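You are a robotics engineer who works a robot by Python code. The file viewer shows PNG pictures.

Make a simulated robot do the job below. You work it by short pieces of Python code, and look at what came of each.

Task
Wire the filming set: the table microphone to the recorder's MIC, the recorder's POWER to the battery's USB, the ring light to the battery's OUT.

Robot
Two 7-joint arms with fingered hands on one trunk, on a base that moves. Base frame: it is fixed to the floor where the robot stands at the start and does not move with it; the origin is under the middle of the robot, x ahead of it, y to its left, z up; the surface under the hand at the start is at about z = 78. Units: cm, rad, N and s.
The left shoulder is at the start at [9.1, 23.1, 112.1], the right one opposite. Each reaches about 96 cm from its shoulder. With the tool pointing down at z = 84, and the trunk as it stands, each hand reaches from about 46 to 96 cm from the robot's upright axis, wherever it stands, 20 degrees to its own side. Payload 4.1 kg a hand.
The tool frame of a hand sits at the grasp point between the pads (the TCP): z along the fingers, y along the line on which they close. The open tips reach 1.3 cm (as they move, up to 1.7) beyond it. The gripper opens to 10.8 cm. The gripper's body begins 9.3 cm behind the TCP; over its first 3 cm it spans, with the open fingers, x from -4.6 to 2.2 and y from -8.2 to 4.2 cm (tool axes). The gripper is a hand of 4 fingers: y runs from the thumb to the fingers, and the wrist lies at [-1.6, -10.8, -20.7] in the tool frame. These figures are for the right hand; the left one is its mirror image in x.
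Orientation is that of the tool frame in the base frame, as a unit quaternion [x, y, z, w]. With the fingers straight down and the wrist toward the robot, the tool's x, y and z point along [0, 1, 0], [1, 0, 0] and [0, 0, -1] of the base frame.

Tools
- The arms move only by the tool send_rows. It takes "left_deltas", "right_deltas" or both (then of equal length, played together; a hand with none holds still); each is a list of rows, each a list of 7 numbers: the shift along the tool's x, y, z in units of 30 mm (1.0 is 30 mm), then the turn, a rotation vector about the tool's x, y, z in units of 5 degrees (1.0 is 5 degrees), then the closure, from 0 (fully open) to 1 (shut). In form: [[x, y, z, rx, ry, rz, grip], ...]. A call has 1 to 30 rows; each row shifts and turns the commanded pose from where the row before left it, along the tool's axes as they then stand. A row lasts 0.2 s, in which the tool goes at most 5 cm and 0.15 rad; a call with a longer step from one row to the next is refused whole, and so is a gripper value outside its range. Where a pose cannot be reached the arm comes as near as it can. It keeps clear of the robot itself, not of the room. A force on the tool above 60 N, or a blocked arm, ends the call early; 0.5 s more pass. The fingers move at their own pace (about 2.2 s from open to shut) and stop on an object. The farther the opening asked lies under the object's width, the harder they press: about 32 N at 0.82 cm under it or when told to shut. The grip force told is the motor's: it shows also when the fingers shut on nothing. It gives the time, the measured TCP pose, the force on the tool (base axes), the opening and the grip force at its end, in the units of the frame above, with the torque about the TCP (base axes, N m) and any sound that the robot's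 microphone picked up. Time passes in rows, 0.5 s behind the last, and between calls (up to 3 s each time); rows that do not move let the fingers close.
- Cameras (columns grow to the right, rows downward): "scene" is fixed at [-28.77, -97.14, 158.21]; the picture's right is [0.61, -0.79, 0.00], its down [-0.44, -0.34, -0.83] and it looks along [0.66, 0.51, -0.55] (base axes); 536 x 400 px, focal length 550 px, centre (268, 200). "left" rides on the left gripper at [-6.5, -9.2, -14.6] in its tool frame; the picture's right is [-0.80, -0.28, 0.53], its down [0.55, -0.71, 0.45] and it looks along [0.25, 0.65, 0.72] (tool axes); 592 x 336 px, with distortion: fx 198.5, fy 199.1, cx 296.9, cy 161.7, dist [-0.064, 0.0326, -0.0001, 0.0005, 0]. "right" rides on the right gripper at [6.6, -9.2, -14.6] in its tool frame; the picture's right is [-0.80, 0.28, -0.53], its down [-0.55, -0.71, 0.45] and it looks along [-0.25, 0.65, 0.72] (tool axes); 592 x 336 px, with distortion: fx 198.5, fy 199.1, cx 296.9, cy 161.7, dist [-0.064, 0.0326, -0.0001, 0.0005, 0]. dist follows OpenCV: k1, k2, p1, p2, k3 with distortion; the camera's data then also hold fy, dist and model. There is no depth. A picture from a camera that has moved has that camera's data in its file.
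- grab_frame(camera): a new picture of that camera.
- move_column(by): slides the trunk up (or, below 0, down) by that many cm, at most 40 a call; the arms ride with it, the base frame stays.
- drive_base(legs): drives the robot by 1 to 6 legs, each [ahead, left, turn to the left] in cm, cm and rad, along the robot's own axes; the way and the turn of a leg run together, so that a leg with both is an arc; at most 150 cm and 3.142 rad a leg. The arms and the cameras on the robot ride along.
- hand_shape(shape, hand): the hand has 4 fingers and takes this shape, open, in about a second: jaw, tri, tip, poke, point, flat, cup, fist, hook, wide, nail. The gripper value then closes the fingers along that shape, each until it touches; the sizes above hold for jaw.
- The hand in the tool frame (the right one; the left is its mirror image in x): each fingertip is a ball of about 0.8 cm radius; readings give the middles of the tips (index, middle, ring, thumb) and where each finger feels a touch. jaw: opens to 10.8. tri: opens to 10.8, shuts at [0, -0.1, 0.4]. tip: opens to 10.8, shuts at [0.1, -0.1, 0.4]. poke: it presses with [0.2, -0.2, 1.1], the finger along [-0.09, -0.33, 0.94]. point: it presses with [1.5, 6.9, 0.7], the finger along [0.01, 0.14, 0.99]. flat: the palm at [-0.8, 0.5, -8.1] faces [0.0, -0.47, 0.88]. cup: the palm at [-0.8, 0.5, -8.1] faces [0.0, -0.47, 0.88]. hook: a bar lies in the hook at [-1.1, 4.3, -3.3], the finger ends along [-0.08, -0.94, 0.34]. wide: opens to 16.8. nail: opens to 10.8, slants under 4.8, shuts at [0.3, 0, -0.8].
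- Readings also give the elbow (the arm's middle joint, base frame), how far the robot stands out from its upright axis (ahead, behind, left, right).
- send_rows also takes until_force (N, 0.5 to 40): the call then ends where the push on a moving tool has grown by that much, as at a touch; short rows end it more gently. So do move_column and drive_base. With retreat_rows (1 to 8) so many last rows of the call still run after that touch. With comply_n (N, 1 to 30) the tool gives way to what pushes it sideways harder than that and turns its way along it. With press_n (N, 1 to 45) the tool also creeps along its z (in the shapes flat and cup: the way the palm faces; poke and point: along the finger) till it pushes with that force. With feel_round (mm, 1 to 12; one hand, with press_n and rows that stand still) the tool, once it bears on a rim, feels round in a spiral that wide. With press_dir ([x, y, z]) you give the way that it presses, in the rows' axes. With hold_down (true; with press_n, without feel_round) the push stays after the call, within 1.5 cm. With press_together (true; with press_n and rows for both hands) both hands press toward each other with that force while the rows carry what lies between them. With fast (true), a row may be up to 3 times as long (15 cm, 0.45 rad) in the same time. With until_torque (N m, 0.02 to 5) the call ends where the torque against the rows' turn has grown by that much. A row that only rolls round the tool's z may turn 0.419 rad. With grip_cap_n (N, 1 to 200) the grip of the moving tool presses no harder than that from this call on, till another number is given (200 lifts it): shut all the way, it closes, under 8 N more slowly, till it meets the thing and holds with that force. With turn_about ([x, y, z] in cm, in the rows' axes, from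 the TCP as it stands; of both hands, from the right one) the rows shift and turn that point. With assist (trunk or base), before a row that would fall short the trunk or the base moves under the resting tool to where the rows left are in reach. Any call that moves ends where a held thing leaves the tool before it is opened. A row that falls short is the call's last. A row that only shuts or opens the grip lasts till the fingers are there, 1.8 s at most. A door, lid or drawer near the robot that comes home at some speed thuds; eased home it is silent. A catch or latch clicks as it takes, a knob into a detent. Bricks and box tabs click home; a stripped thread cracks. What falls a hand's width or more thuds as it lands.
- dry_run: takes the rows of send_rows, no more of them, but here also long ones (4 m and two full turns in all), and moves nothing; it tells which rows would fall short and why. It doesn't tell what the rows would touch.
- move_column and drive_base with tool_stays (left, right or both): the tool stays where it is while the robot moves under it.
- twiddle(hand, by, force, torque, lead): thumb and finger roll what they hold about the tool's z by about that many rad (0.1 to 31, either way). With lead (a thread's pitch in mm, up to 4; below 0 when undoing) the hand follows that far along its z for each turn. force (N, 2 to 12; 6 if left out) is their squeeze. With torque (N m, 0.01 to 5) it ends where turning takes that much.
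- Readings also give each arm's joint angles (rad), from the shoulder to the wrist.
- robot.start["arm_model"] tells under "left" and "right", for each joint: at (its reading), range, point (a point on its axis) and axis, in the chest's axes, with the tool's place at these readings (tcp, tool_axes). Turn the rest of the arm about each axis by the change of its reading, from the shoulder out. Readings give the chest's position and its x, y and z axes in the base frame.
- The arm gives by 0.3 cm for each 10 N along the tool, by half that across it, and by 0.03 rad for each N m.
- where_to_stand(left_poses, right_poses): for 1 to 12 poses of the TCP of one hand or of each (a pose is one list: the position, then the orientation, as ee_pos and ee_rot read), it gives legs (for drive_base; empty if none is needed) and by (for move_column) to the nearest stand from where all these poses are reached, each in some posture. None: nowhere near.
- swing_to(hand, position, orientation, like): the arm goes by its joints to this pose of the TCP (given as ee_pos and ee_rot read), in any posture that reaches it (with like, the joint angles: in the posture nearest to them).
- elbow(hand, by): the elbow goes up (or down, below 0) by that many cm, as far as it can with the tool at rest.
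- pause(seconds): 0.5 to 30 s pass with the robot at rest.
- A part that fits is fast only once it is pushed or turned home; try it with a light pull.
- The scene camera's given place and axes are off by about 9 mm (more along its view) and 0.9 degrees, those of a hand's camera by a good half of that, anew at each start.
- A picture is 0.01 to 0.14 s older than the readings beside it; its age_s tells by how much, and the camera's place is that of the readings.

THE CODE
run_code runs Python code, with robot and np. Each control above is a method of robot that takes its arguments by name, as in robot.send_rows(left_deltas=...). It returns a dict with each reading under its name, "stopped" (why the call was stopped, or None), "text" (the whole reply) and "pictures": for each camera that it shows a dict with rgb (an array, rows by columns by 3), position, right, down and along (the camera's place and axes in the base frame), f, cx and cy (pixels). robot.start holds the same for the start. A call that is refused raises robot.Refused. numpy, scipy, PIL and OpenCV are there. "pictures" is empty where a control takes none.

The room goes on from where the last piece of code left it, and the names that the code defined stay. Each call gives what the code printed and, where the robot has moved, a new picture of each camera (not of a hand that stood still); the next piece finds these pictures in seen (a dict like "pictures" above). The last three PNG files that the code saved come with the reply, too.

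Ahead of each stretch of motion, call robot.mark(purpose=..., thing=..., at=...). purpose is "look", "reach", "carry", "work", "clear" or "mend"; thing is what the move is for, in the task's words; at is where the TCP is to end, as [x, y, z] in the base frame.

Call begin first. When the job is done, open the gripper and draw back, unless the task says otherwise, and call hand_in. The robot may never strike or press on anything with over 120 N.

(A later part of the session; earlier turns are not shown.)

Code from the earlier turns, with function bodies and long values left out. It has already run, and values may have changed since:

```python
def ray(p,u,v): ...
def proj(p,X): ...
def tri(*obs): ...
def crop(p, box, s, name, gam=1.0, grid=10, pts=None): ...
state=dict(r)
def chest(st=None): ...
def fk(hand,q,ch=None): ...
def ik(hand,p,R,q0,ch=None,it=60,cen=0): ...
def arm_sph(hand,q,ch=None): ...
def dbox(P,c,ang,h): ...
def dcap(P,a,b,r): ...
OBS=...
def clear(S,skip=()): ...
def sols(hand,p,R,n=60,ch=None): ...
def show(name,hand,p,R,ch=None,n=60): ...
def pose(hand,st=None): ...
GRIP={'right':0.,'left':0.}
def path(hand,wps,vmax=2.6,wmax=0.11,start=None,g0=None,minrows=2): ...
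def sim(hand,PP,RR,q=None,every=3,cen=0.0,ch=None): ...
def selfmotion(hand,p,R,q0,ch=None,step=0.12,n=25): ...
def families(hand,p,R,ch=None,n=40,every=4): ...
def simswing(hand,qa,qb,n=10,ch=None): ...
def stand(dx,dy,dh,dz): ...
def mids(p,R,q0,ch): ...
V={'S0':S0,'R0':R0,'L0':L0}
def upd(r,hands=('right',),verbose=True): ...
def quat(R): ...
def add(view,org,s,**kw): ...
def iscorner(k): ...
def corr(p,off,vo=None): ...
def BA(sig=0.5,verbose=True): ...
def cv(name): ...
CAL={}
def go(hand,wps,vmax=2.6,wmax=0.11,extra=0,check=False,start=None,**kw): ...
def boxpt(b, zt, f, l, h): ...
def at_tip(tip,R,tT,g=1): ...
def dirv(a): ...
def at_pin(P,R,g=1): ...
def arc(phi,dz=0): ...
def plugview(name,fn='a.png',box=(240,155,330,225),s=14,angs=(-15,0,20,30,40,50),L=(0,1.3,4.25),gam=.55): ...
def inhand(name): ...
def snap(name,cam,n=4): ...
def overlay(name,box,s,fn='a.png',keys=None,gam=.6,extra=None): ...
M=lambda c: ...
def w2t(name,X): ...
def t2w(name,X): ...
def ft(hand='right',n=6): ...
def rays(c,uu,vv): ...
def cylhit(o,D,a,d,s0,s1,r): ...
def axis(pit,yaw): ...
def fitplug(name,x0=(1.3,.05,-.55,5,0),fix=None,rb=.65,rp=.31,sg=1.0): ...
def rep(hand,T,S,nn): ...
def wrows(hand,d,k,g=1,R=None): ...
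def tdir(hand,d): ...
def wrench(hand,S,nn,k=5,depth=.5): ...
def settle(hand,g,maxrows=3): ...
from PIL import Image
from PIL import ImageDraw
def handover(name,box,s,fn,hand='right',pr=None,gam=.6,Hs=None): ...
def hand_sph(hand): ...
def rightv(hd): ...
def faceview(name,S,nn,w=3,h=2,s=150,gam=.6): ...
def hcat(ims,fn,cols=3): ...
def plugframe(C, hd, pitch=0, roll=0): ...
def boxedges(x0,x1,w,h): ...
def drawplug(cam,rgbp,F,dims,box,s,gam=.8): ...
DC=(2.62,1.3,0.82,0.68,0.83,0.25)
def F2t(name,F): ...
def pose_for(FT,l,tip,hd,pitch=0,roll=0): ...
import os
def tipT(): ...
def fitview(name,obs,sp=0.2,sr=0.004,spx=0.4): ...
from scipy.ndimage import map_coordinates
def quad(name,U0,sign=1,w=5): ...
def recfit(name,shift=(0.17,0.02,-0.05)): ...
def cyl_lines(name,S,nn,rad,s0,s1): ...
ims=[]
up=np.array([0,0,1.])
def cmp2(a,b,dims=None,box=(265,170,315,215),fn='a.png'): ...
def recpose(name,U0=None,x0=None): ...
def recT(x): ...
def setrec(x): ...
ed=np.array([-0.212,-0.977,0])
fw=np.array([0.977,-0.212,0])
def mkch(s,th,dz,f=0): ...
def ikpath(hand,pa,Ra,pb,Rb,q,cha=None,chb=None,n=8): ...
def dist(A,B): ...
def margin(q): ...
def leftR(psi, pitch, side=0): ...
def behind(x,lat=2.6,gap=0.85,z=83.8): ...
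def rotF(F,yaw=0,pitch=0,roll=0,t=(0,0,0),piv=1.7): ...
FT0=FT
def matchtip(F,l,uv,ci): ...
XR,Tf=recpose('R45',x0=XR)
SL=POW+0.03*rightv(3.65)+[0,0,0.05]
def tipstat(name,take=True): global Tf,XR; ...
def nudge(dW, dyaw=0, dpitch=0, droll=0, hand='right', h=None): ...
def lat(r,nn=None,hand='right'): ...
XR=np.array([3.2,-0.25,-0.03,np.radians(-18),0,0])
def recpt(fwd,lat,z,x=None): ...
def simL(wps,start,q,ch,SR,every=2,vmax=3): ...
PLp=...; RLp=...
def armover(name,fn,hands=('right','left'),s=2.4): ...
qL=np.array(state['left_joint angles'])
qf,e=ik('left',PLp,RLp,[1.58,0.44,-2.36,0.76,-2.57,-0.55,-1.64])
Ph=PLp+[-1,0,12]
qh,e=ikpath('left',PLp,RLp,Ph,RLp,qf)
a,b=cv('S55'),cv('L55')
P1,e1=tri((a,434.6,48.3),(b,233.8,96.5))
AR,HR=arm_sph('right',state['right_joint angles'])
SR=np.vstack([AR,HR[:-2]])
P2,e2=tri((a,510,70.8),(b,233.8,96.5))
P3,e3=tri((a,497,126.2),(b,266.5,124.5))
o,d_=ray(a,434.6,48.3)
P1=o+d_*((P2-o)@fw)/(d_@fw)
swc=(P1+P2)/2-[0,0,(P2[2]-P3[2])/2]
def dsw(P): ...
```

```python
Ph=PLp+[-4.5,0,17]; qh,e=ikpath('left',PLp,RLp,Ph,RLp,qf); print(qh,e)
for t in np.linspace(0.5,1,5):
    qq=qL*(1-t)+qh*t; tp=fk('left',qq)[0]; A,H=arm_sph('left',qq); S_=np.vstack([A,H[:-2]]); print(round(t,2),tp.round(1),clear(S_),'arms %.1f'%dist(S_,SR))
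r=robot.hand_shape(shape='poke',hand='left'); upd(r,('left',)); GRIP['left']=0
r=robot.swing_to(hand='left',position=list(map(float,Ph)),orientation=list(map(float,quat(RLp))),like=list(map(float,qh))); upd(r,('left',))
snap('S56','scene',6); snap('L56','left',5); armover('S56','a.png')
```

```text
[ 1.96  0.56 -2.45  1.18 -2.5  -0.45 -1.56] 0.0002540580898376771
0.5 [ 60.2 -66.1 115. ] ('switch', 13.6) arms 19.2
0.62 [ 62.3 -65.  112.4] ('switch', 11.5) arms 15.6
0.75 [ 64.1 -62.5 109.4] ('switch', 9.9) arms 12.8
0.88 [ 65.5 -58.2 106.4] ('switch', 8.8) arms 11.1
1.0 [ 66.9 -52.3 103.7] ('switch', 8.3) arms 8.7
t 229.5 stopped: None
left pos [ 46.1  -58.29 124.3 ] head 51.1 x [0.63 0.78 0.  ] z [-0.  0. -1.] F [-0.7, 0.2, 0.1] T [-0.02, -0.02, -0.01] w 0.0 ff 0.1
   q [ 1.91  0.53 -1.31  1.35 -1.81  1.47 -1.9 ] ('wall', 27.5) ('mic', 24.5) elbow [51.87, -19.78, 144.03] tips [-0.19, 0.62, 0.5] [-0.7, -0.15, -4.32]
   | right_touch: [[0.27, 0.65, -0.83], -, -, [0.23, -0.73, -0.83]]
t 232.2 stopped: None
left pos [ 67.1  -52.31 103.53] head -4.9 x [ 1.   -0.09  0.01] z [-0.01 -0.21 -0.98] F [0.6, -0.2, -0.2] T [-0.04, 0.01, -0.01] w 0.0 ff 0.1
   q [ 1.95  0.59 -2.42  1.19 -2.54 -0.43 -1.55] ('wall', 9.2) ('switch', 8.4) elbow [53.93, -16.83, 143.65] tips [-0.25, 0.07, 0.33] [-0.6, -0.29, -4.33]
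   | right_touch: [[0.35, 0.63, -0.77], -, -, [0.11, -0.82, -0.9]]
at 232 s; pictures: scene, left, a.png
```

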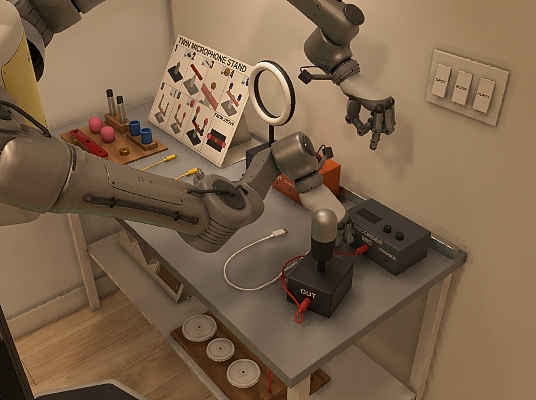

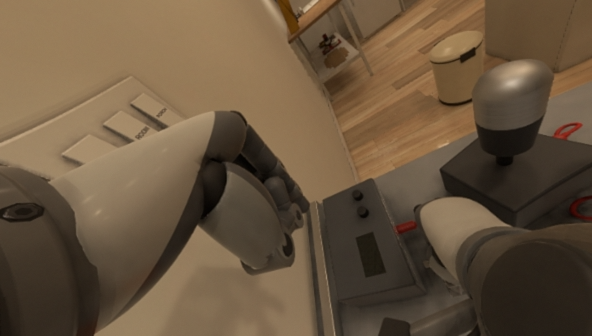

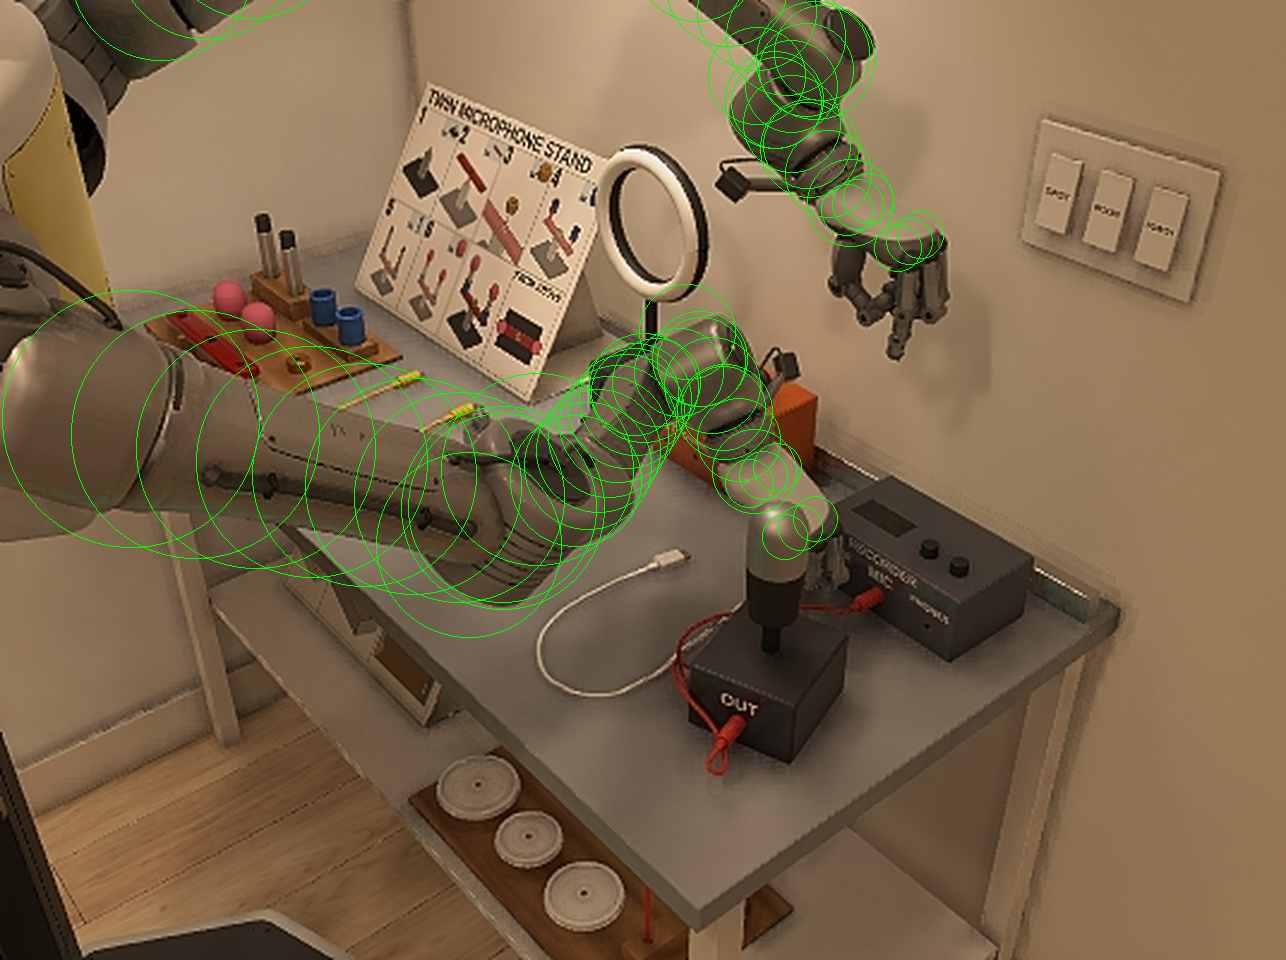

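```python
wl=[(PLp+[-1.0,0,8],RLp,0),(PLp+[0,0,0.9],RLp,0)]
rows,PP,RR=path('left',wl,vmax=2.6)
print(robot.dry_run(left_deltas=rows)['text'])
simL(wl,pose('left'),np.array(state['left_joint angles']),None,SR,every=2)
```

```text
every row is in reach
left fingertips at the last pose, as now bent (base frame): [[71.0, -52.4, 87.5], [72.3, -50.9, 92.7], [74.0, -50.5, 93.4], [70.7, -51.0, 92.0]]
2 [ 68.2 -52.3 101.4] [ 1.88  0.56 -2.41  1.11 -2.55 -0.46 -1.55] 0.0 ('wall', 8.0) ('switch', 7.1) arms 8.8
4 [ 70.1 -52.3  95.8] [ 1.75  0.52 -2.38  0.96 -2.58 -0.49 -1.58] 0.0 ('wall', 5.9) ('wall', 5.8) arms 8.5
6 [ 71.2 -52.3  90. ] [ 1.61  0.46 -2.35  0.8  -2.6  -0.53 -1.61] 0.0 ('wall', 4.7) ('rec', 4.3) arms 8.1
8 [ 71.4 -52.3  87.6] [ 1.55  0.43 -2.33  0.73 -2.62 -0.54 -1.61] 0.01 ('wall', 4.5) ('rec', 1.9) arms 7.4
at 232 s; pictures: scene
```

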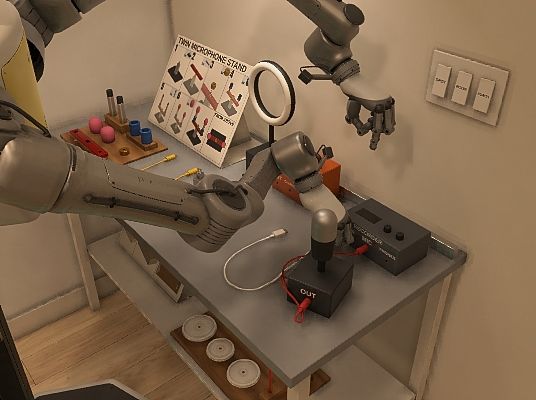

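```python
wl=[(PLp+[-1.0,0,8],RLp,0),(PLp+[0,0,0.5],RLp,0)]
r=go('left',wl,vmax=2.6)
if not r['stopped'] and np.linalg.norm(r['left_contact_force'])<4:
    robot.mark(purpose='work',thing="hold the recorder down with the left finger",at=list(map(float,PLp)))
    r=robot.send_rows(left_deltas=[[0,0,0,0,0,0,0]]*10,press_n=14,press_dir=tdir('left',[0,0,-1]),hold_down=True); upd(r,('left','right'))
snap('S57','scene',6); snap('L57','left',5); d=tipstat('R57'); cmp2('R54','R57')
```

```text
t 235.5 stopped: None
left pos [ 71.16 -52.17  87.46] head -5.0 x [ 1.   -0.09  0.02] z [-0.   -0.2  -0.98] F [0.6, 0.0, -0.6] T [-0.02, 0.01, -0.01] w 0.0 ff 0.1
   q [ 1.57  0.45 -2.33  0.78 -2.61 -0.52 -1.63] ('wall', 4.9) ('rec', 2.1) elbow [55.76, -19.41, 128.12] tips [-0.25, 0.07, 0.33] [-0.6, -0.29, -4.33]
   | right_touch: [[0.23, 0.56, -0.84], -, -, [0.07, -0.84, -0.74]]
   | left joints allow a turn about the tool's z of: [0.349, 0.0]
t 238.1 stopped: None
left pos [ 71.2  -52.47  86.65] head -4.7 x [ 1.   -0.08  0.02] z [ 0.   -0.21 -0.98] F [0.0, -4.2, 14.1] T [-0.07, 0.08, 0.02] w 0.0 ff 0.0
   q [ 1.53  0.43 -2.32  0.73 -2.62 -0.53 -1.64] ('wall', 4.8) ('rec', 1.1) elbow [55.5, -19.49, 126.4] tips [-0.3, -0.24, 0.24] [-0.6, -0.29, -4.33]
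right pos [ 59.19 -49.65  80.85] head -20.0 x [ 0.92 -0.34  0.19] z [ 0.2  -0.01 -0.98] F [0.3, 0.7, 0.0] T [-0.02, -0.01, 0.0] w 0.97 ff 11.2
   q [ 1.01 -0.08 -1.18  0.88  0.38 -1.69  2.43] ('mic', 8.3) ('rec', 2.8) elbow [23.91, -44.95, 106.5] tips [0.35, 1.09, -0.84] [0.12, -1.45, -0.9]
   | left_mean force: [-0.2, -0.41, 11.77]
   | left_still pressing with: 14
   | left_touch: [[-0.58, 0.1, 1.18], -, -, -]
   | right_mean force: [-0.07, -0.08, -0.19]
   | right_touch: [[0.19, 0.53, -0.84], -, -, [0.17, -0.81, -0.74]]
   | left joints allow a turn about the tool's z of: [0.349, -0.175]
recorder shift [ 3.11 -0.3   0.02] turn -17.7 res 0.07
R57 tip fwd -1.48 right -0.07 up 0.38  P 0.14 A -0.36 | yaw 1.0 noseup -0.1 roll -0.3
at 238 s; pictures: scene, left, a.png
```

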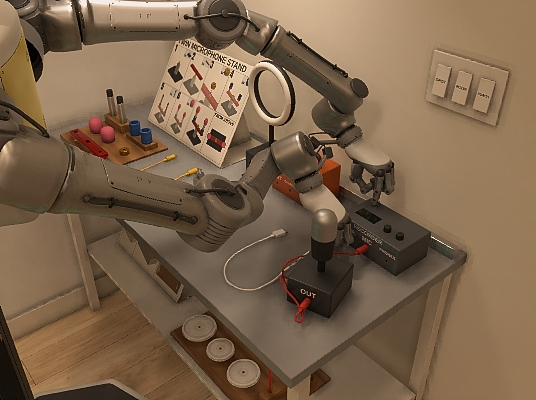

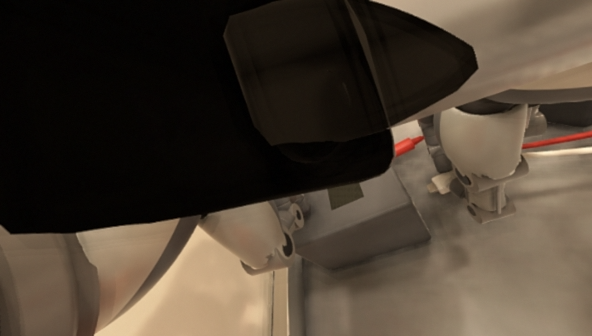

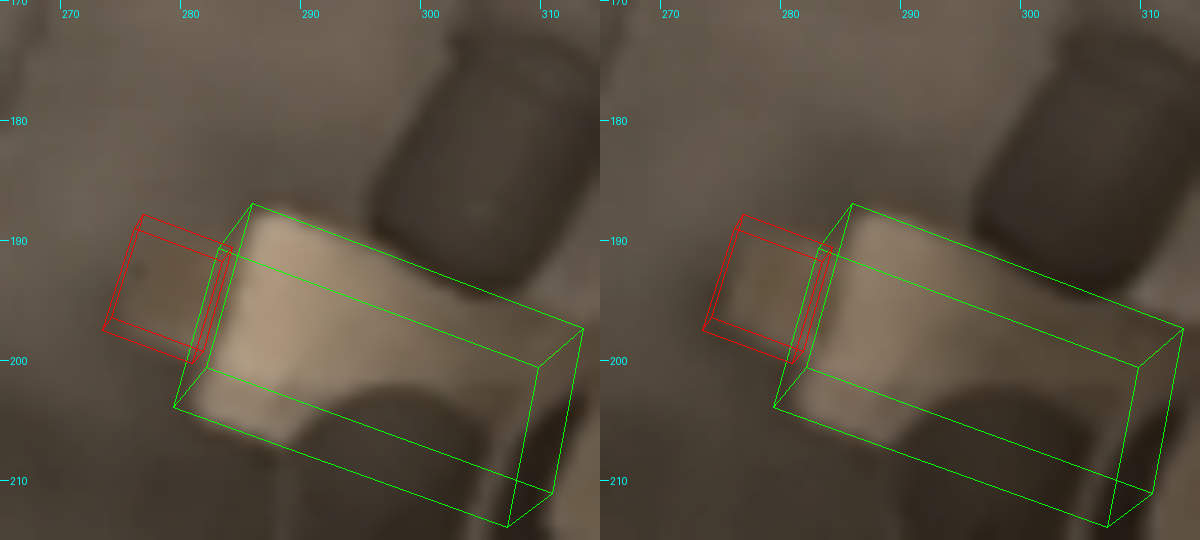

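```python
hd2=3.65+np.degrees(XR[3]); nr2=dirv(hd2); rr2=rightv(hd2)
p1,R1=nudge(1.4*nr2-0.15*rr2-0.02*up,dyaw=-1)
robot.mark(purpose='work',thing="USB-C plug into the recorder's POWER",at=list(map(float,p1+0.8*nr2)))
rows,_,_=path('right',[(p1,R1,1)],vmax=0.6,wmax=.05)
r=robot.send_rows(right_deltas=rows); upd(r,verbose=False)
r=robot.send_rows(right_deltas=[[0,0,0,0,0,0,1]]*8,press_n=3,press_dir=tdir('right',nr2)); upd(r); lat(r)
d=tipstat('R58'); cmp2('R57','R58')
```

```text
t 242.2 stopped: None
right pos [ 60.77 -50.06  80.92] head -20.6 x [ 0.92 -0.35  0.19] z [ 0.19 -0.01 -0.98] F [-1.7, 0.0, 0.1] T [0.03, 0.01, 0.01] w 0.95 ff 10.9
   q [ 1.1  -0.1  -1.29  0.77  0.55 -1.61  2.47] ('mic', 8.3) ('rec', 1.2) elbow [25.99, -44.18, 108.77] tips [0.35, 1.09, -0.84] [0.12, -1.45, -0.9]
   | left_mean force: [-1.55, -0.74, 14.01]
   | left_still pressing with: 14
   | left_touch: [[-0.68, -0.54, 0.96], -, -, -]
   | right_mean force: [-0.89, 0.06, -0.3]
   | right_touch: [[0.19, 0.58, -0.83], -, -, [0.1, -0.88, -0.78]]
   | right joints allow a turn about the tool's z of: [0.0, -3.142]
   mean F fwd -0.9 right 0.2 up -0.3
recorder shift [ 3.09 -0.26 -0.06] turn -17.9 res 0.18
R58 tip fwd 0.10 right -0.10 up 0.36  P 0.11 A -0.36 | yaw 0.3 noseup -0.1 roll -0.3
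at 242 s; pictures: scene, right, a.png
```

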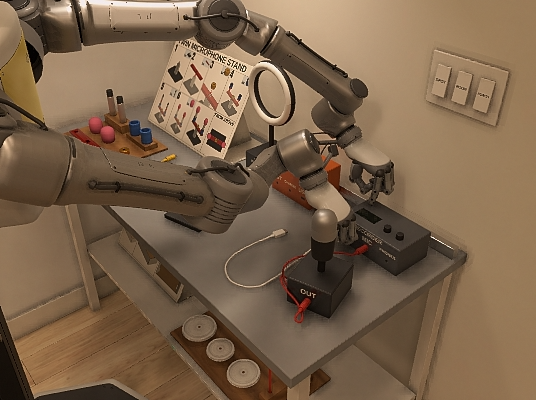

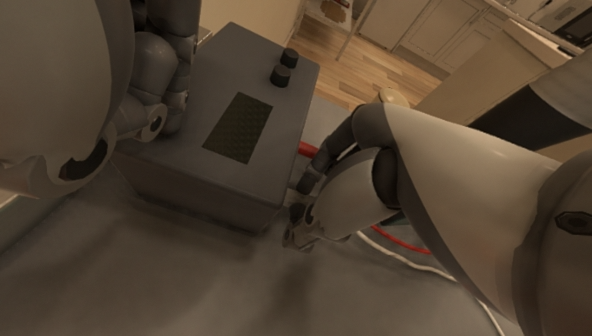

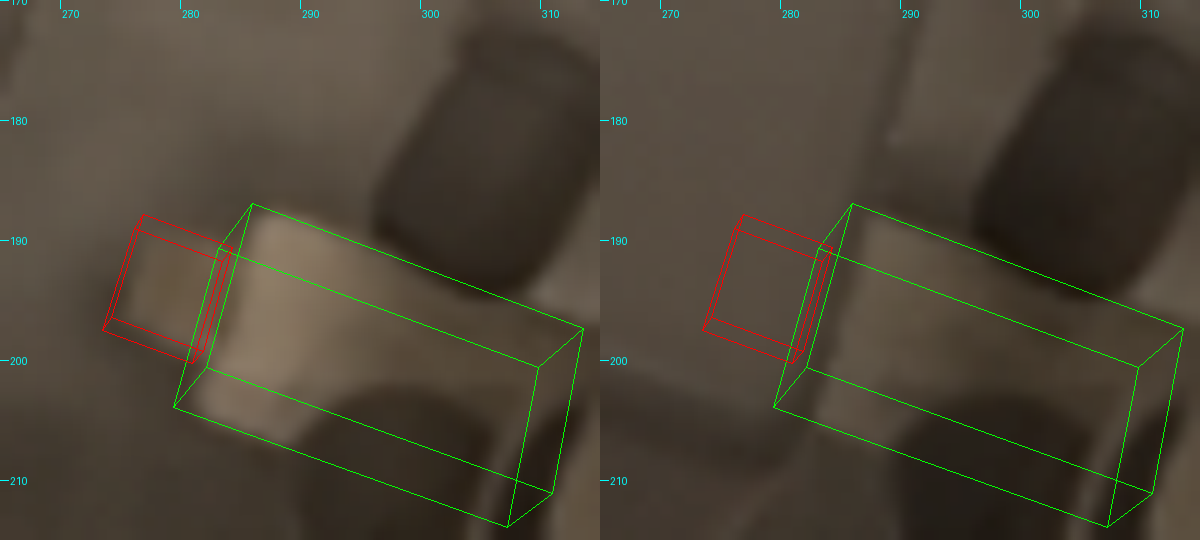

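```python
r=robot.send_rows(right_deltas=wrows('right',-0.16*rr2-0.04*up,5)+[[0,0,0,0,0,0,1]]*5,press_n=3,press_dir=tdir('right',nr2)); upd(r); lat(r)
d=tipstat('R59'); cmp2('R58','R59')
```

```text
t 244.8 stopped: None
right pos [ 60.86 -49.81  80.74] head -20.8 x [ 0.92 -0.35  0.19] z [ 0.2  -0.01 -0.98] F [-3.5, -1.2, 0.0] T [0.0, 0.0, -0.03] w 0.95 ff 24.2
   q [ 1.1  -0.11 -1.29  0.75  0.55 -1.61  2.47] ('mic', 8.6) ('rec', 1.2) elbow [25.9, -43.96, 109.18] tips [0.35, 1.03, -0.7] [0.12, -1.28, -0.96]
   | left_mean force: [-1.15, -0.49, 13.9]
   | left_still pressing with: 14
   | left_touch: [[-0.71, -0.59, 0.92], -, -, -]
   | right_mean force: [-3.37, -0.92, 0.23]
   | right_touch: [[0.23, 0.69, -0.74], -, -, [-0.02, -0.67, -0.73]]
   | right joints allow a turn about the tool's z of: [0.0, -3.142]
   mean F fwd -3.0 right 1.7 up 0.2
recorder shift [ 3.15 -0.29 -0.15] turn -17.8 res 0.18
R59 tip fwd 0.19 right -0.18 up 0.33  P 0.02 A -0.38 | yaw 0.1 noseup -0.1 roll -0.3
at 245 s; pictures: scene, a.png
```

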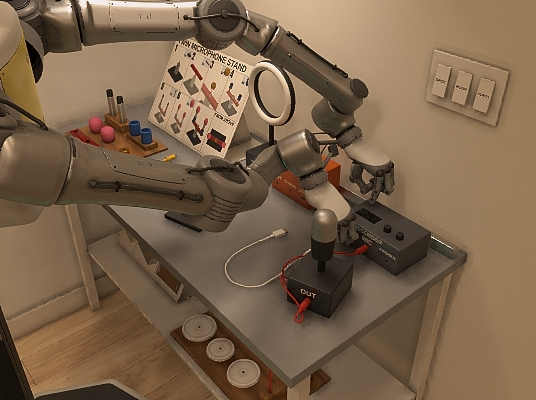

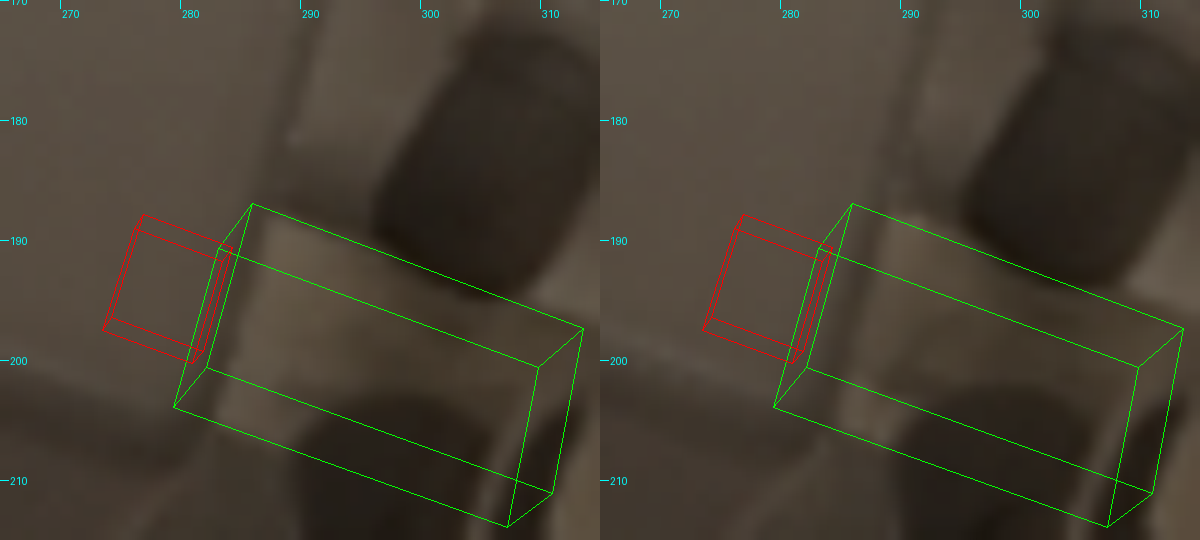

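```python
r=robot.send_rows(right_deltas=wrows('right',0.07*rr2+0.02*up,2)+[[0,0,0,0,0,0,1]]*7,press_n=12,press_dir=tdir('right',nr2)); upd(r); lat(r)
d=tipstat('R60'); cmp2('R59','R60')
```

```text
t 247.1 stopped: None
right pos [ 61.23 -49.97  80.81] head -20.8 x [ 0.92 -0.35  0.19] z [ 0.2  -0.02 -0.98] F [-11.7, 2.5, 1.9] T [-0.05, -0.12, 0.02] w 0.94 ff 24.0
   q [ 1.11 -0.13 -1.3   0.7   0.56 -1.58  2.45] ('mic', 8.8) ('rec', 0.8) elbow [26.02, -43.38, 109.53] tips [0.35, 1.03, -0.7] [0.12, -1.28, -0.96]
   | left_mean force: [-0.53, 1.99, 13.43]
   | left_still pressing with: 14
   | left_touch: [[-0.54, -0.1, 1.02], -, -, -]
   | right_mean force: [-9.89, 1.37, 1.83]
   | right_touch: [[0.24, 0.68, -0.71], -, -, [0.06, -0.67, -0.84]]
   | right joints allow a turn about the tool's z of: [0.0, -3.142]
   mean F fwd -9.9 right 1.1 up 1.8
recorder shift [ 3.06 -0.25 -0.04] turn -17.9 res 0.12
R60 tip fwd 0.45 right -0.19 up 0.39  P 0.05 A -0.43 | yaw 0.2 noseup -0.1 roll -0.3
at 247 s; pictures: scene, a.png
```

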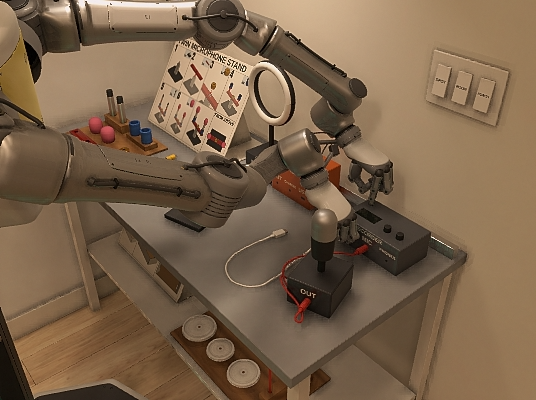

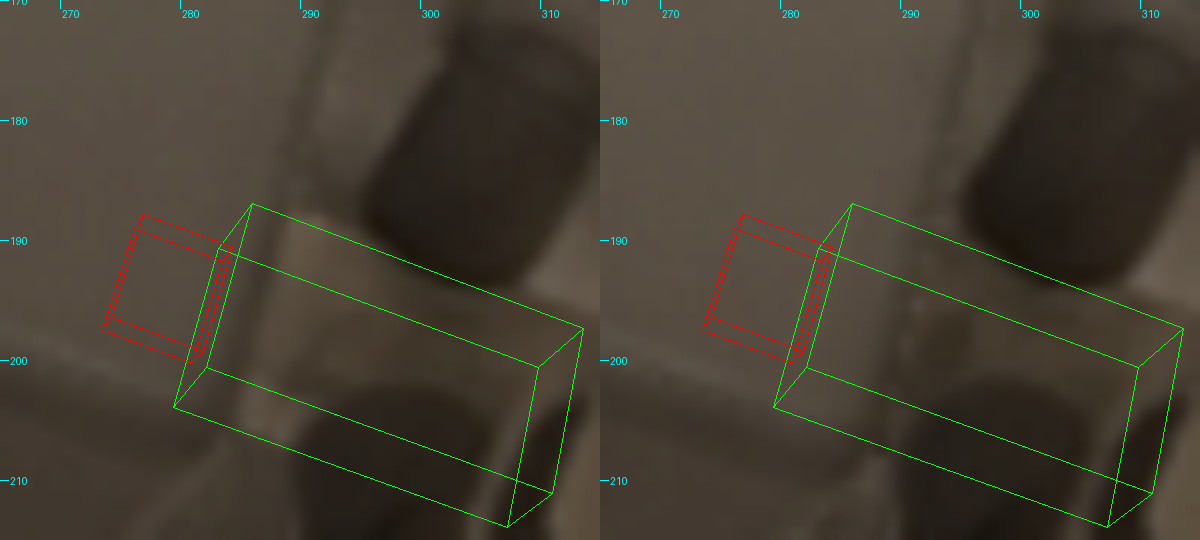

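```python
def edgefit(name,a,b,side,w=2.0,ch=2):
    g=V[name]['rgb'].astype(float).mean(2); a=np.array(a,float); b=np.array(b,float)
    for it in range(2):
        t=(b-a)/np.linalg.norm(b-a); nn=side*np.array([-t[1],t[0]]); P=[]
        for s in np.linspace(0,1,12):
            o=a+s*(b-a); d=np.linspace(-w,w,41); q=o+d[:,None]*nn-.5; v=map_coordinates(g,[q[:,1],q[:,0]],order=3); gr=np.maximum(-np.gradient(v),0)**3
            P.append(o+nn*(d@gr/gr.sum()))
        P=np.array(P); m=P.mean(0); u=np.linalg.svd(P-m)[2][0]; u*=np.sign(u@t); a=m+u*((a-m)@u); b=m+u*((b-m)@u)
    return a,b,np.degrees(np.arctan2(u[1],u[0]))
E={}
for k,(tr,fr,bl) in {'R37':(((288.5,185.3),(294.5,188.2)),((285,187.3),(282,194.5)),((281,202.3),(287.5,205.3))),
                     'R38':(((288,185),(294,188)),((284.5,187),(281.5,194.5)),((280.5,202.3),(287.5,205.3))),
                     'R45':(((289,186.5),(294.5,188.8)),((285.3,188.5),(283,196.5)),((281.8,204),(287.5,206.3))),
                     'R54':(((288.5,187.8),(295,190)),((285.3,190),(283,197.5)),((282.3,205),(287.3,206.8))),
                     'R55':(((288.5,187.8),(295,190)),((285.3,190),(283,197.5)),((282.3,205),(287.3,206.8))),
                     'R57':(((288.5,187.8),(295,190)),((285.5,190),(283.3,197.5)),((282.3,205),(287.3,206.8)))}.items():
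    e=[edgefit(k,*tr,-1),edgefit(k,*fr,1),edgefit(k,*bl,1)]; E[k]=e
    print(k,[(((x[0]+x[1])/2).round(1).tolist(),round(float(x[2]),1)) for x in e])
ci=inhand('R37')
def edges_model(F):
    C,R=F; L,W,H=DC[:3]; out=[]
    for a,b in(([-.15,-W/2,H/2],[-.7,-W/2,H/2]),([0,-.4,H/2],[0,.4,H/2]),([-.15,W/2,-H/2],[-.7,W/2,-H/2])):
        uv=proj(ci,np.array([C+R@a,C+R@b])); d=uv[1]-uv[0]; out.append((uv.mean(0).round(1).tolist(),round(float(np.degrees(np.arctan2(d[1],d[0]))),1)))
    return out
for kw in({},dict(yaw=5),dict(pitch=-8),dict(roll=8)): print(kw,edges_model(rotF(FT0,**kw)))
hcat([crop(V[k],(270,178,316,214),13,'a.png',.55) for k in('R37','R45','R54','R55')],'a.png',2)
```

```text
R37 [([291.3, 187.1], 27.9), ([283.8, 191.0], 111.4), ([284.2, 203.8], 26.1)]
R38 [([290.9, 186.7], 27.1), ([283.5, 190.9], 109.0), ([284.0, 203.8], 25.4)]
R45 [([291.5, 188.2], 26.2), ([284.7, 192.7], 107.3), ([284.6, 205.2], 21.3)]
R54 [([291.7, 189.0], 19.5), ([284.9, 193.9], 104.0), ([284.8, 205.8], 18.7)]
R55 [([291.7, 189.0], 20.1), ([284.9, 194.0], 104.3), ([284.8, 205.8], 18.9)]
R57 [([291.7, 188.9], 19.9), ([285.3, 193.9], 101.9), ([284.8, 205.8], 20.0)]
{} [([291.0, 187.2], 25.7), ([284.1, 191.4], 111.9), ([283.2, 203.5], 25.1)]
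{'yaw': 5} [([290.1, 188.0], 21.2), ([283.6, 192.9], 106.4), ([283.4, 204.9], 20.3)]
{'pitch': -8} [([289.9, 187.8], 21.7), ([282.8, 192.3], 112.0), ([283.4, 204.5], 21.7)]
{'roll': 8} [([290.9, 187.2], 25.7), ([284.3, 190.9], 110.6), ([283.3, 203.6], 25.1)]
at 247 s; pictures: a.png
```

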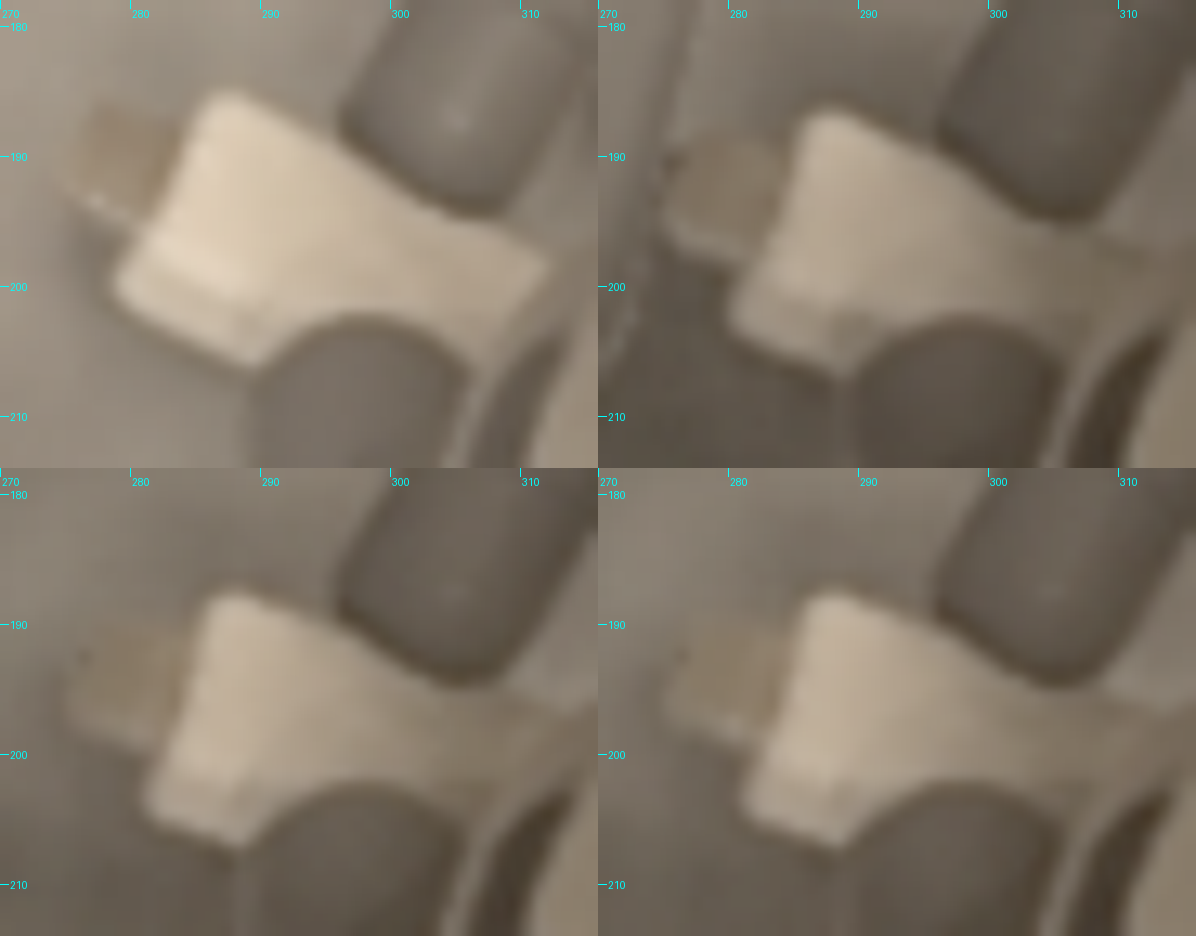

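```python
p1,R1=nudge(0.05*rr2+0.05*up,dpitch=4)
print(R1[:,0],pose('right')[1][:,0],p1-pose('right')[0])
rows,_,_=path('right',[(p1,R1,1)],vmax=0.3,wmax=.025); print(len(rows))
r=robot.send_rows(right_deltas=rows+[[0,0,0,0,0,0,1]]*5,press_n=14,press_dir=tdir('right',nr2)); upd(r); lat(r)
d=tipstat('R61'); cmp2('R60','R61')
```

```text
[ 0.9  -0.34  0.26] [ 0.92 -0.35  0.19] [ 0.03 -0.06 -0.12]
5
t 249.6 stopped: None
right pos [ 61.28 -50.14  80.92] head -21.2 x [ 0.9  -0.35  0.25] z [ 0.26 -0.03 -0.97] F [-12.5, 4.1, 2.5] T [-0.06, -0.09, 0.06] w 0.95 ff 24.4
   q [ 1.08 -0.09 -1.3   0.8   0.5  -1.58  2.52] ('mic', 8.3) ('rec', 0.8) elbow [25.18, -44.36, 108.47] tips [0.35, 1.03, -0.7] [0.12, -1.28, -0.96]
   | left_mean force: [0.38, 1.44, 14.6]
   | left_still pressing with: 14
   | left_touch: [[-0.52, 0.22, 1.17], -, -, -]
   | right_mean force: [-12.73, 3.23, 1.89]
   | right_touch: [[0.2, 0.63, -0.51], -, -, [0.1, -0.83, -0.77]]
   | right joints allow a turn about the tool's z of: [0.175, -3.142]
   mean F fwd -13.1 right -0.0 up 1.9
recorder shift [ 3.18 -0.31 -0.03] turn -18.1 res 0.12
R61 tip fwd 0.53 right -0.13 up 0.48  P 0.15 A -0.48 | yaw 0.3 noseup 3.8 roll -0.2
at 250 s; pictures: scene, right, a.png
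```

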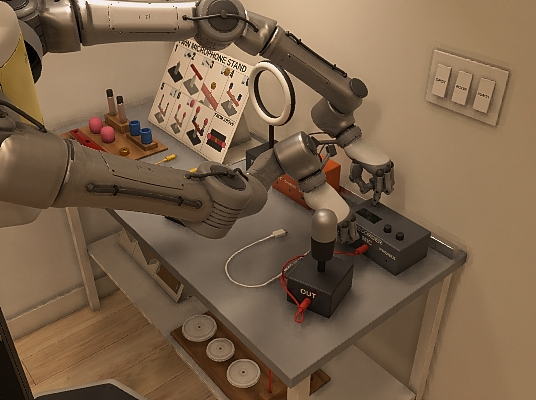

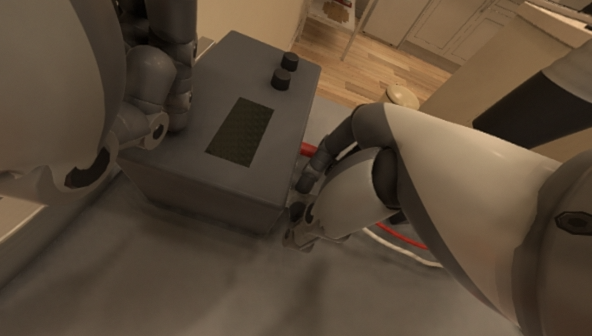

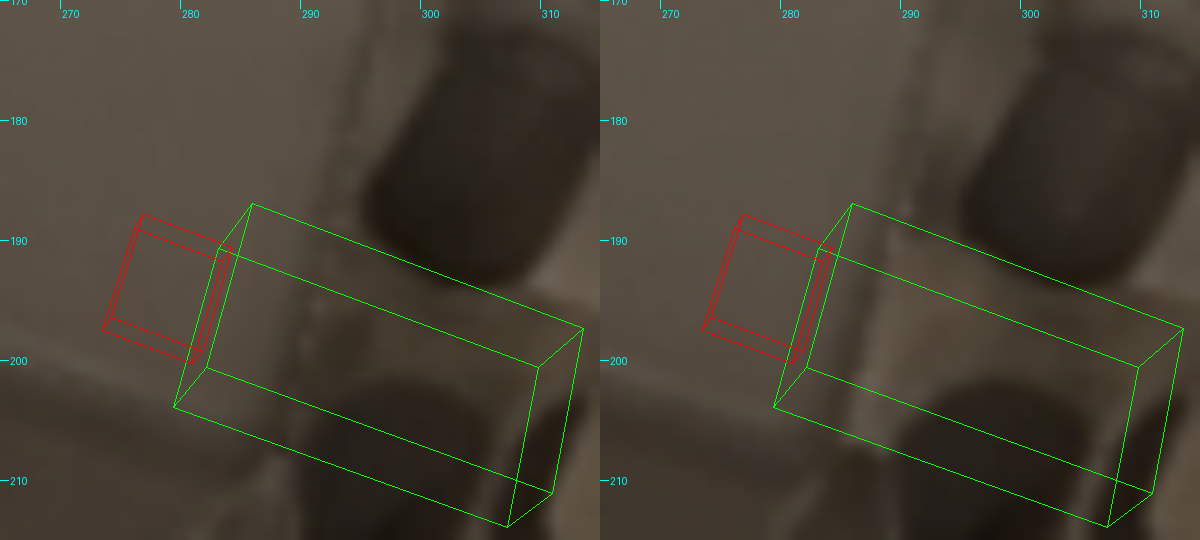

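```python
p,R=pose('right'); T_=p+R@tipT()-0.35*nr2-0.35*up+0.2*rr2
wrench('right',T_,nr2,k=10,depth=0); upd(state)
snap('R62','right',10); snap('L62','left',10)
crop(V['R62'],(270,170,330,230),16,'a.png',.45); crop(V['L62'],(360,120,520,250),8,'b.png',.5)
```

```text
F [-11.83   3.66   2.04] T(Ncm) [-6.9 -8.6  3.8] touch [[[0.18, 0.62, -0.72], None, None, [0.1, -0.81, -0.78]], [[0.22, 0.57, -0.69], None, None, [0.11, -0.8, -0.79]]]
F fwd -12.4 right -0.7 up 2.0 | M about mouth: roll -4.0 tipdown -1.4 ccw 4.5
t 254.7 stopped: None
right pos [ 61.32 -50.14  80.92] head -21.2 x [ 0.9  -0.35  0.25] z [ 0.26 -0.03 -0.97] F [-10.3, 3.3, 1.9] T [-0.06, -0.07, 0.02] w 0.93 ff 24.1
   q [ 1.08 -0.09 -1.3   0.79  0.5  -1.58  2.52] ('mic', 8.2) ('rec', 0.7) elbow [25.3, -44.43, 108.54] tips [0.35, 1.03, -0.7] [0.12, -1.28, -0.96]
   | left_mean force: [-3.17, 1.28, 13.74]
   | left_still pressing with: 14
   | left_touch: [[-0.73, -0.81, 0.84], -, -, -]
   | right_mean force: [-11.11, 3.94, 1.98]
   | right_touch: [[0.22, 0.57, -0.69], -, -, [0.11, -0.8, -0.79]]
at 255 s; pictures: scene, a.png, b.png
```

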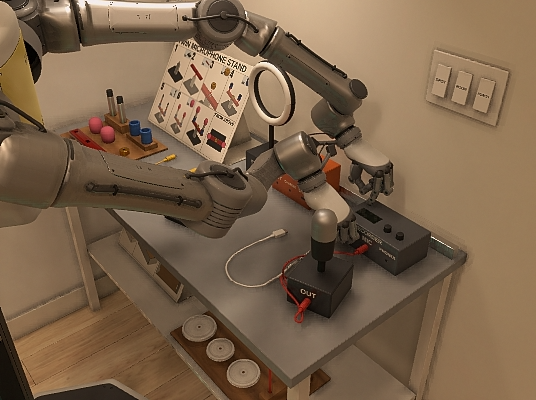

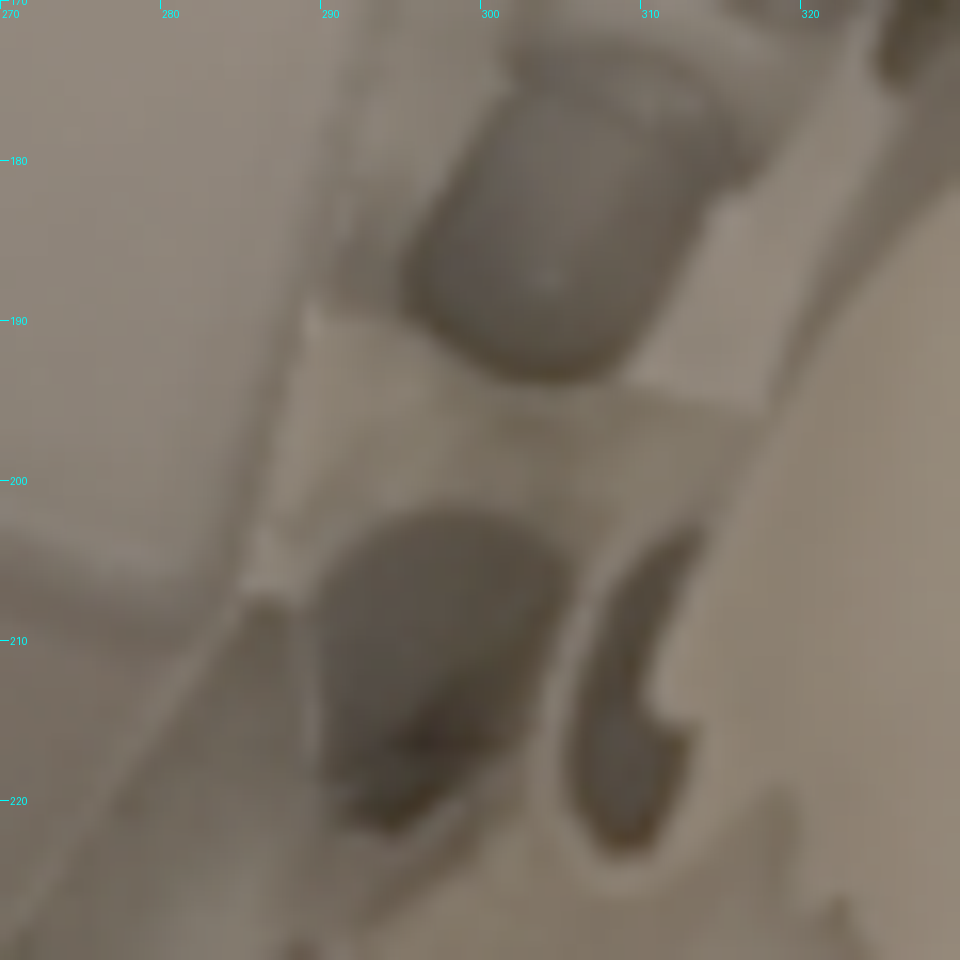

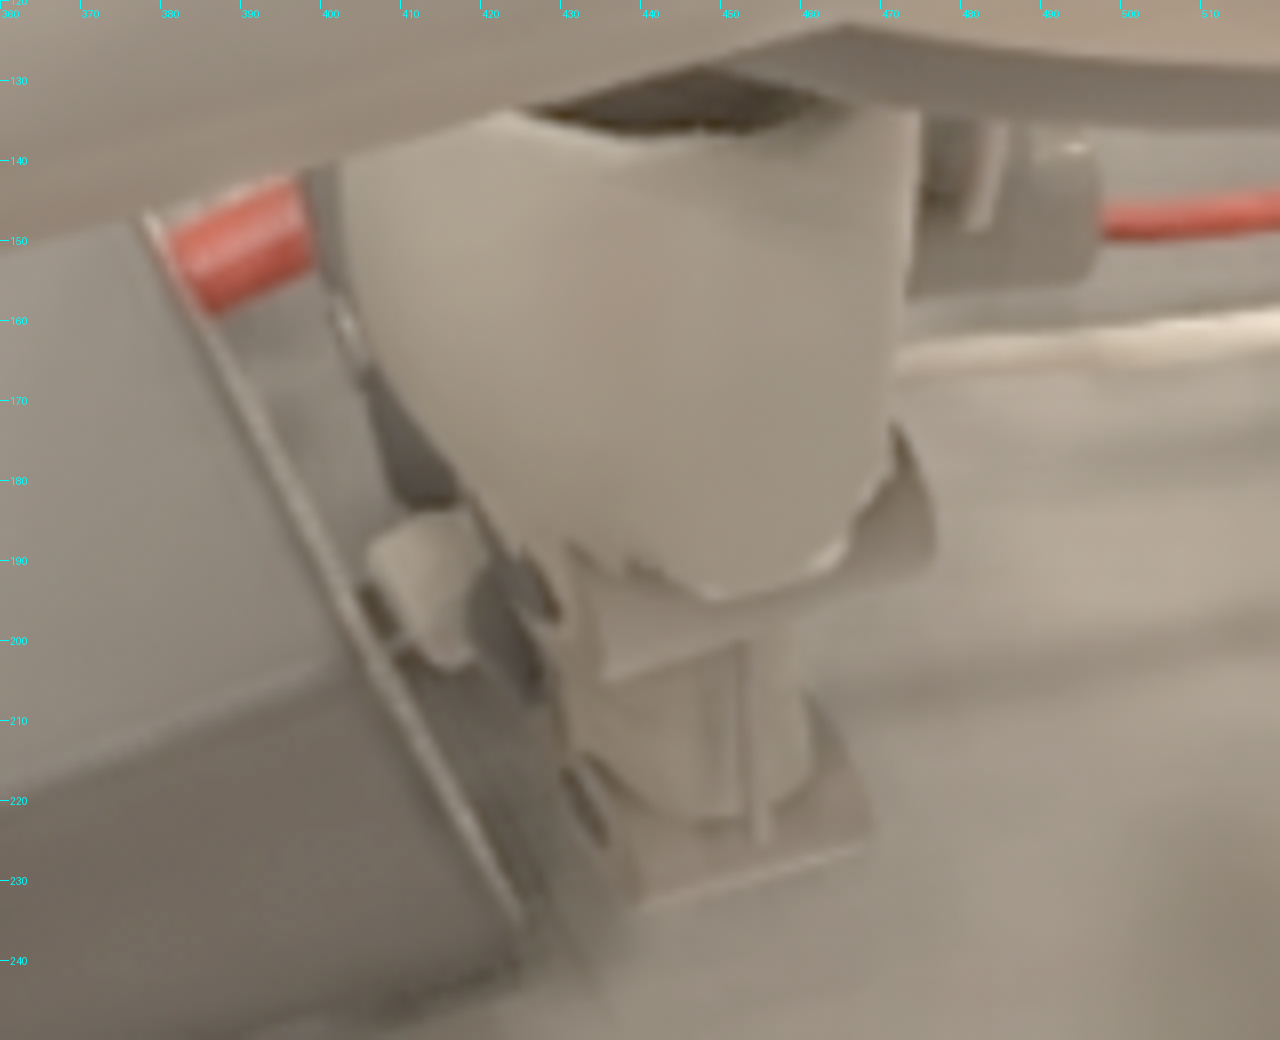

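```python
def relpt(name,Pt):
    x,T=recpose(name,x0=XRs.get(name,XR)); h=3.65+np.degrees(x[3]); d=t2w(name,np.array(Pt))-T(SL); return np.array([d@dirv(h),d@rightv(h),d[2]])
XRs={}
print('pinch R62',relpt('R62',[0.16,-0.10,-0.74]))
for k,x in(('R48',[2.71,-.24,-.06,np.radians(-15),0,0]),('R51',[2.68,-.27,-.02,np.radians(-15),0,0]),('R53',[3.23,-.41,-.03,np.radians(-17.8),0,0])):
    XRs[k]=np.array(x); print(k,relpt(k,[0.13,-0.07,-0.7]))
print('edge front part',edgefit('R62',(290.5,189.3),(295,190.2),1,1.5),'rear',edgefit('R62',(310.5,194.2),(316.5,195.4),1,1.5))
XR,Tf=recpose('R62',x0=XR); hd2=3.65+np.degrees(XR[3]); nr2=dirv(hd2); rr2=rightv(hd2)
def worldplug(depth,yaw,pitch,roll,off=(0,0)):
    R=plugframe([0,0,0],hd2+yaw,pitch,roll)[1]; S=Tf(SL)+off[0]*rr2+off[1]*up; return S-(DC[3]-depth)*R[:,0],R
ims=[]
for a_ in[(0.3,0,0,0),(0.3,0,-10,0),(0.3,5,0,0)]:
    ims.append(drawplug(cv('R62'),V['R62'],worldplug(*a_),DC,(275,175,323,215),9,.45))
# left camera: correct it with the recorder's corners
Lc=cv('L62'); print(proj(Lc,Tf([CAL['PT'][k] for k in('rFTL','rFBL','rBTL','rBBL','dsp1','dsp4')])))
hcat(ims,'a.png',3); crop(V['L62'],(260,140,460,290),6,'b.png',.5,pts=proj(Lc,Tf([CAL['PT'][k] for k in('rFTL','rFBL','rBTL','rBBL','dsp1','dsp4')]+[SL]))); os.remove('tmp.png')
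```

```text
recorder shift [ 3.21 -0.29 -0.03] turn -18.3 res 0.09
pinch R62 [-1.85 -0.08  0.51]
recorder shift [ 2.71 -0.24 -0.06] turn -15.0 res 0.10
R48 [-2.27 -0.08  0.31]
recorder shift [ 2.68 -0.27 -0.02] turn -15.0 res 0.10
R51 [-2.18 -0.18  0.48]
recorder shift [ 3.23 -0.41 -0.03] turn -17.8 res 0.10
R53 [-2.05 -0.07  0.54]
code130:8: RuntimeWarning: invalid value encountered in scalar divide
  P.append(o+nn*(d@gr/gr.sum()))
Traceback (most recent call last):
  File "code133", line 8, in <module>
    print('edge front part',edgefit('R62',(290.5,189.3),(295,190.2),1,1.5),'rear',edgefit('R62',(310.5,194.2),(316.5,195.4),1,1.5))
                            ~~~~~~~^^^^^^^^^^^^^^^^^^^^^^^^^^^^^^^^^^^^^^^
  File "code130", line 9, in edgefit
    P=np.array(P); m=P.mean(0); u=np.linalg.svd(P-m)[2][0]; u*=np.sign(u@t); a=m+u*((a-m)@u); b=m+u*((b-m)@u)
                                  ~~~~~~~~~~~~~^^^^^
numpy.linalg.LinAlgError: SVD did not converge
at 255 s; pictures: none, as the robot has not moved
```

```python
XR,Tf=recpose('R62',x0=XR); hd2=3.65+np.degrees(XR[3]); nr2=dirv(hd2); rr2=rightv(hd2)
def worldplug(depth,yaw,pitch,roll,off=(0,0)):
    R=plugframe([0,0,0],hd2+yaw,pitch,roll)[1]; S=Tf(SL)+off[0]*rr2+off[1]*up; return S-(DC[3]-depth)*R[:,0],R
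ims=[]
for a_ in[(0.3,0,0,0),(0.3,0,-7,0),(0.3,0,-12,0),(0.3,3,-7,0)]:
    ims.append(drawplug(cv('R62'),V['R62'],worldplug(*a_),DC,(275,175,323,215),13,.45))
Lc=cv('L62')
hcat(ims,'a.png',2); crop(V['L62'],(260,140,460,290),6,'b.png',.5,pts=proj(Lc,Tf([CAL['PT'][k] for k in('rFTL','rFBL','rBTL','rBBL','dsp1','dsp4')]+[SL]))); os.remove('tmp.png')
```

```text
recorder shift [ 3.21 -0.29 -0.03] turn -18.3 res 0.09
at 255 s; pictures: a.png, b.png
```

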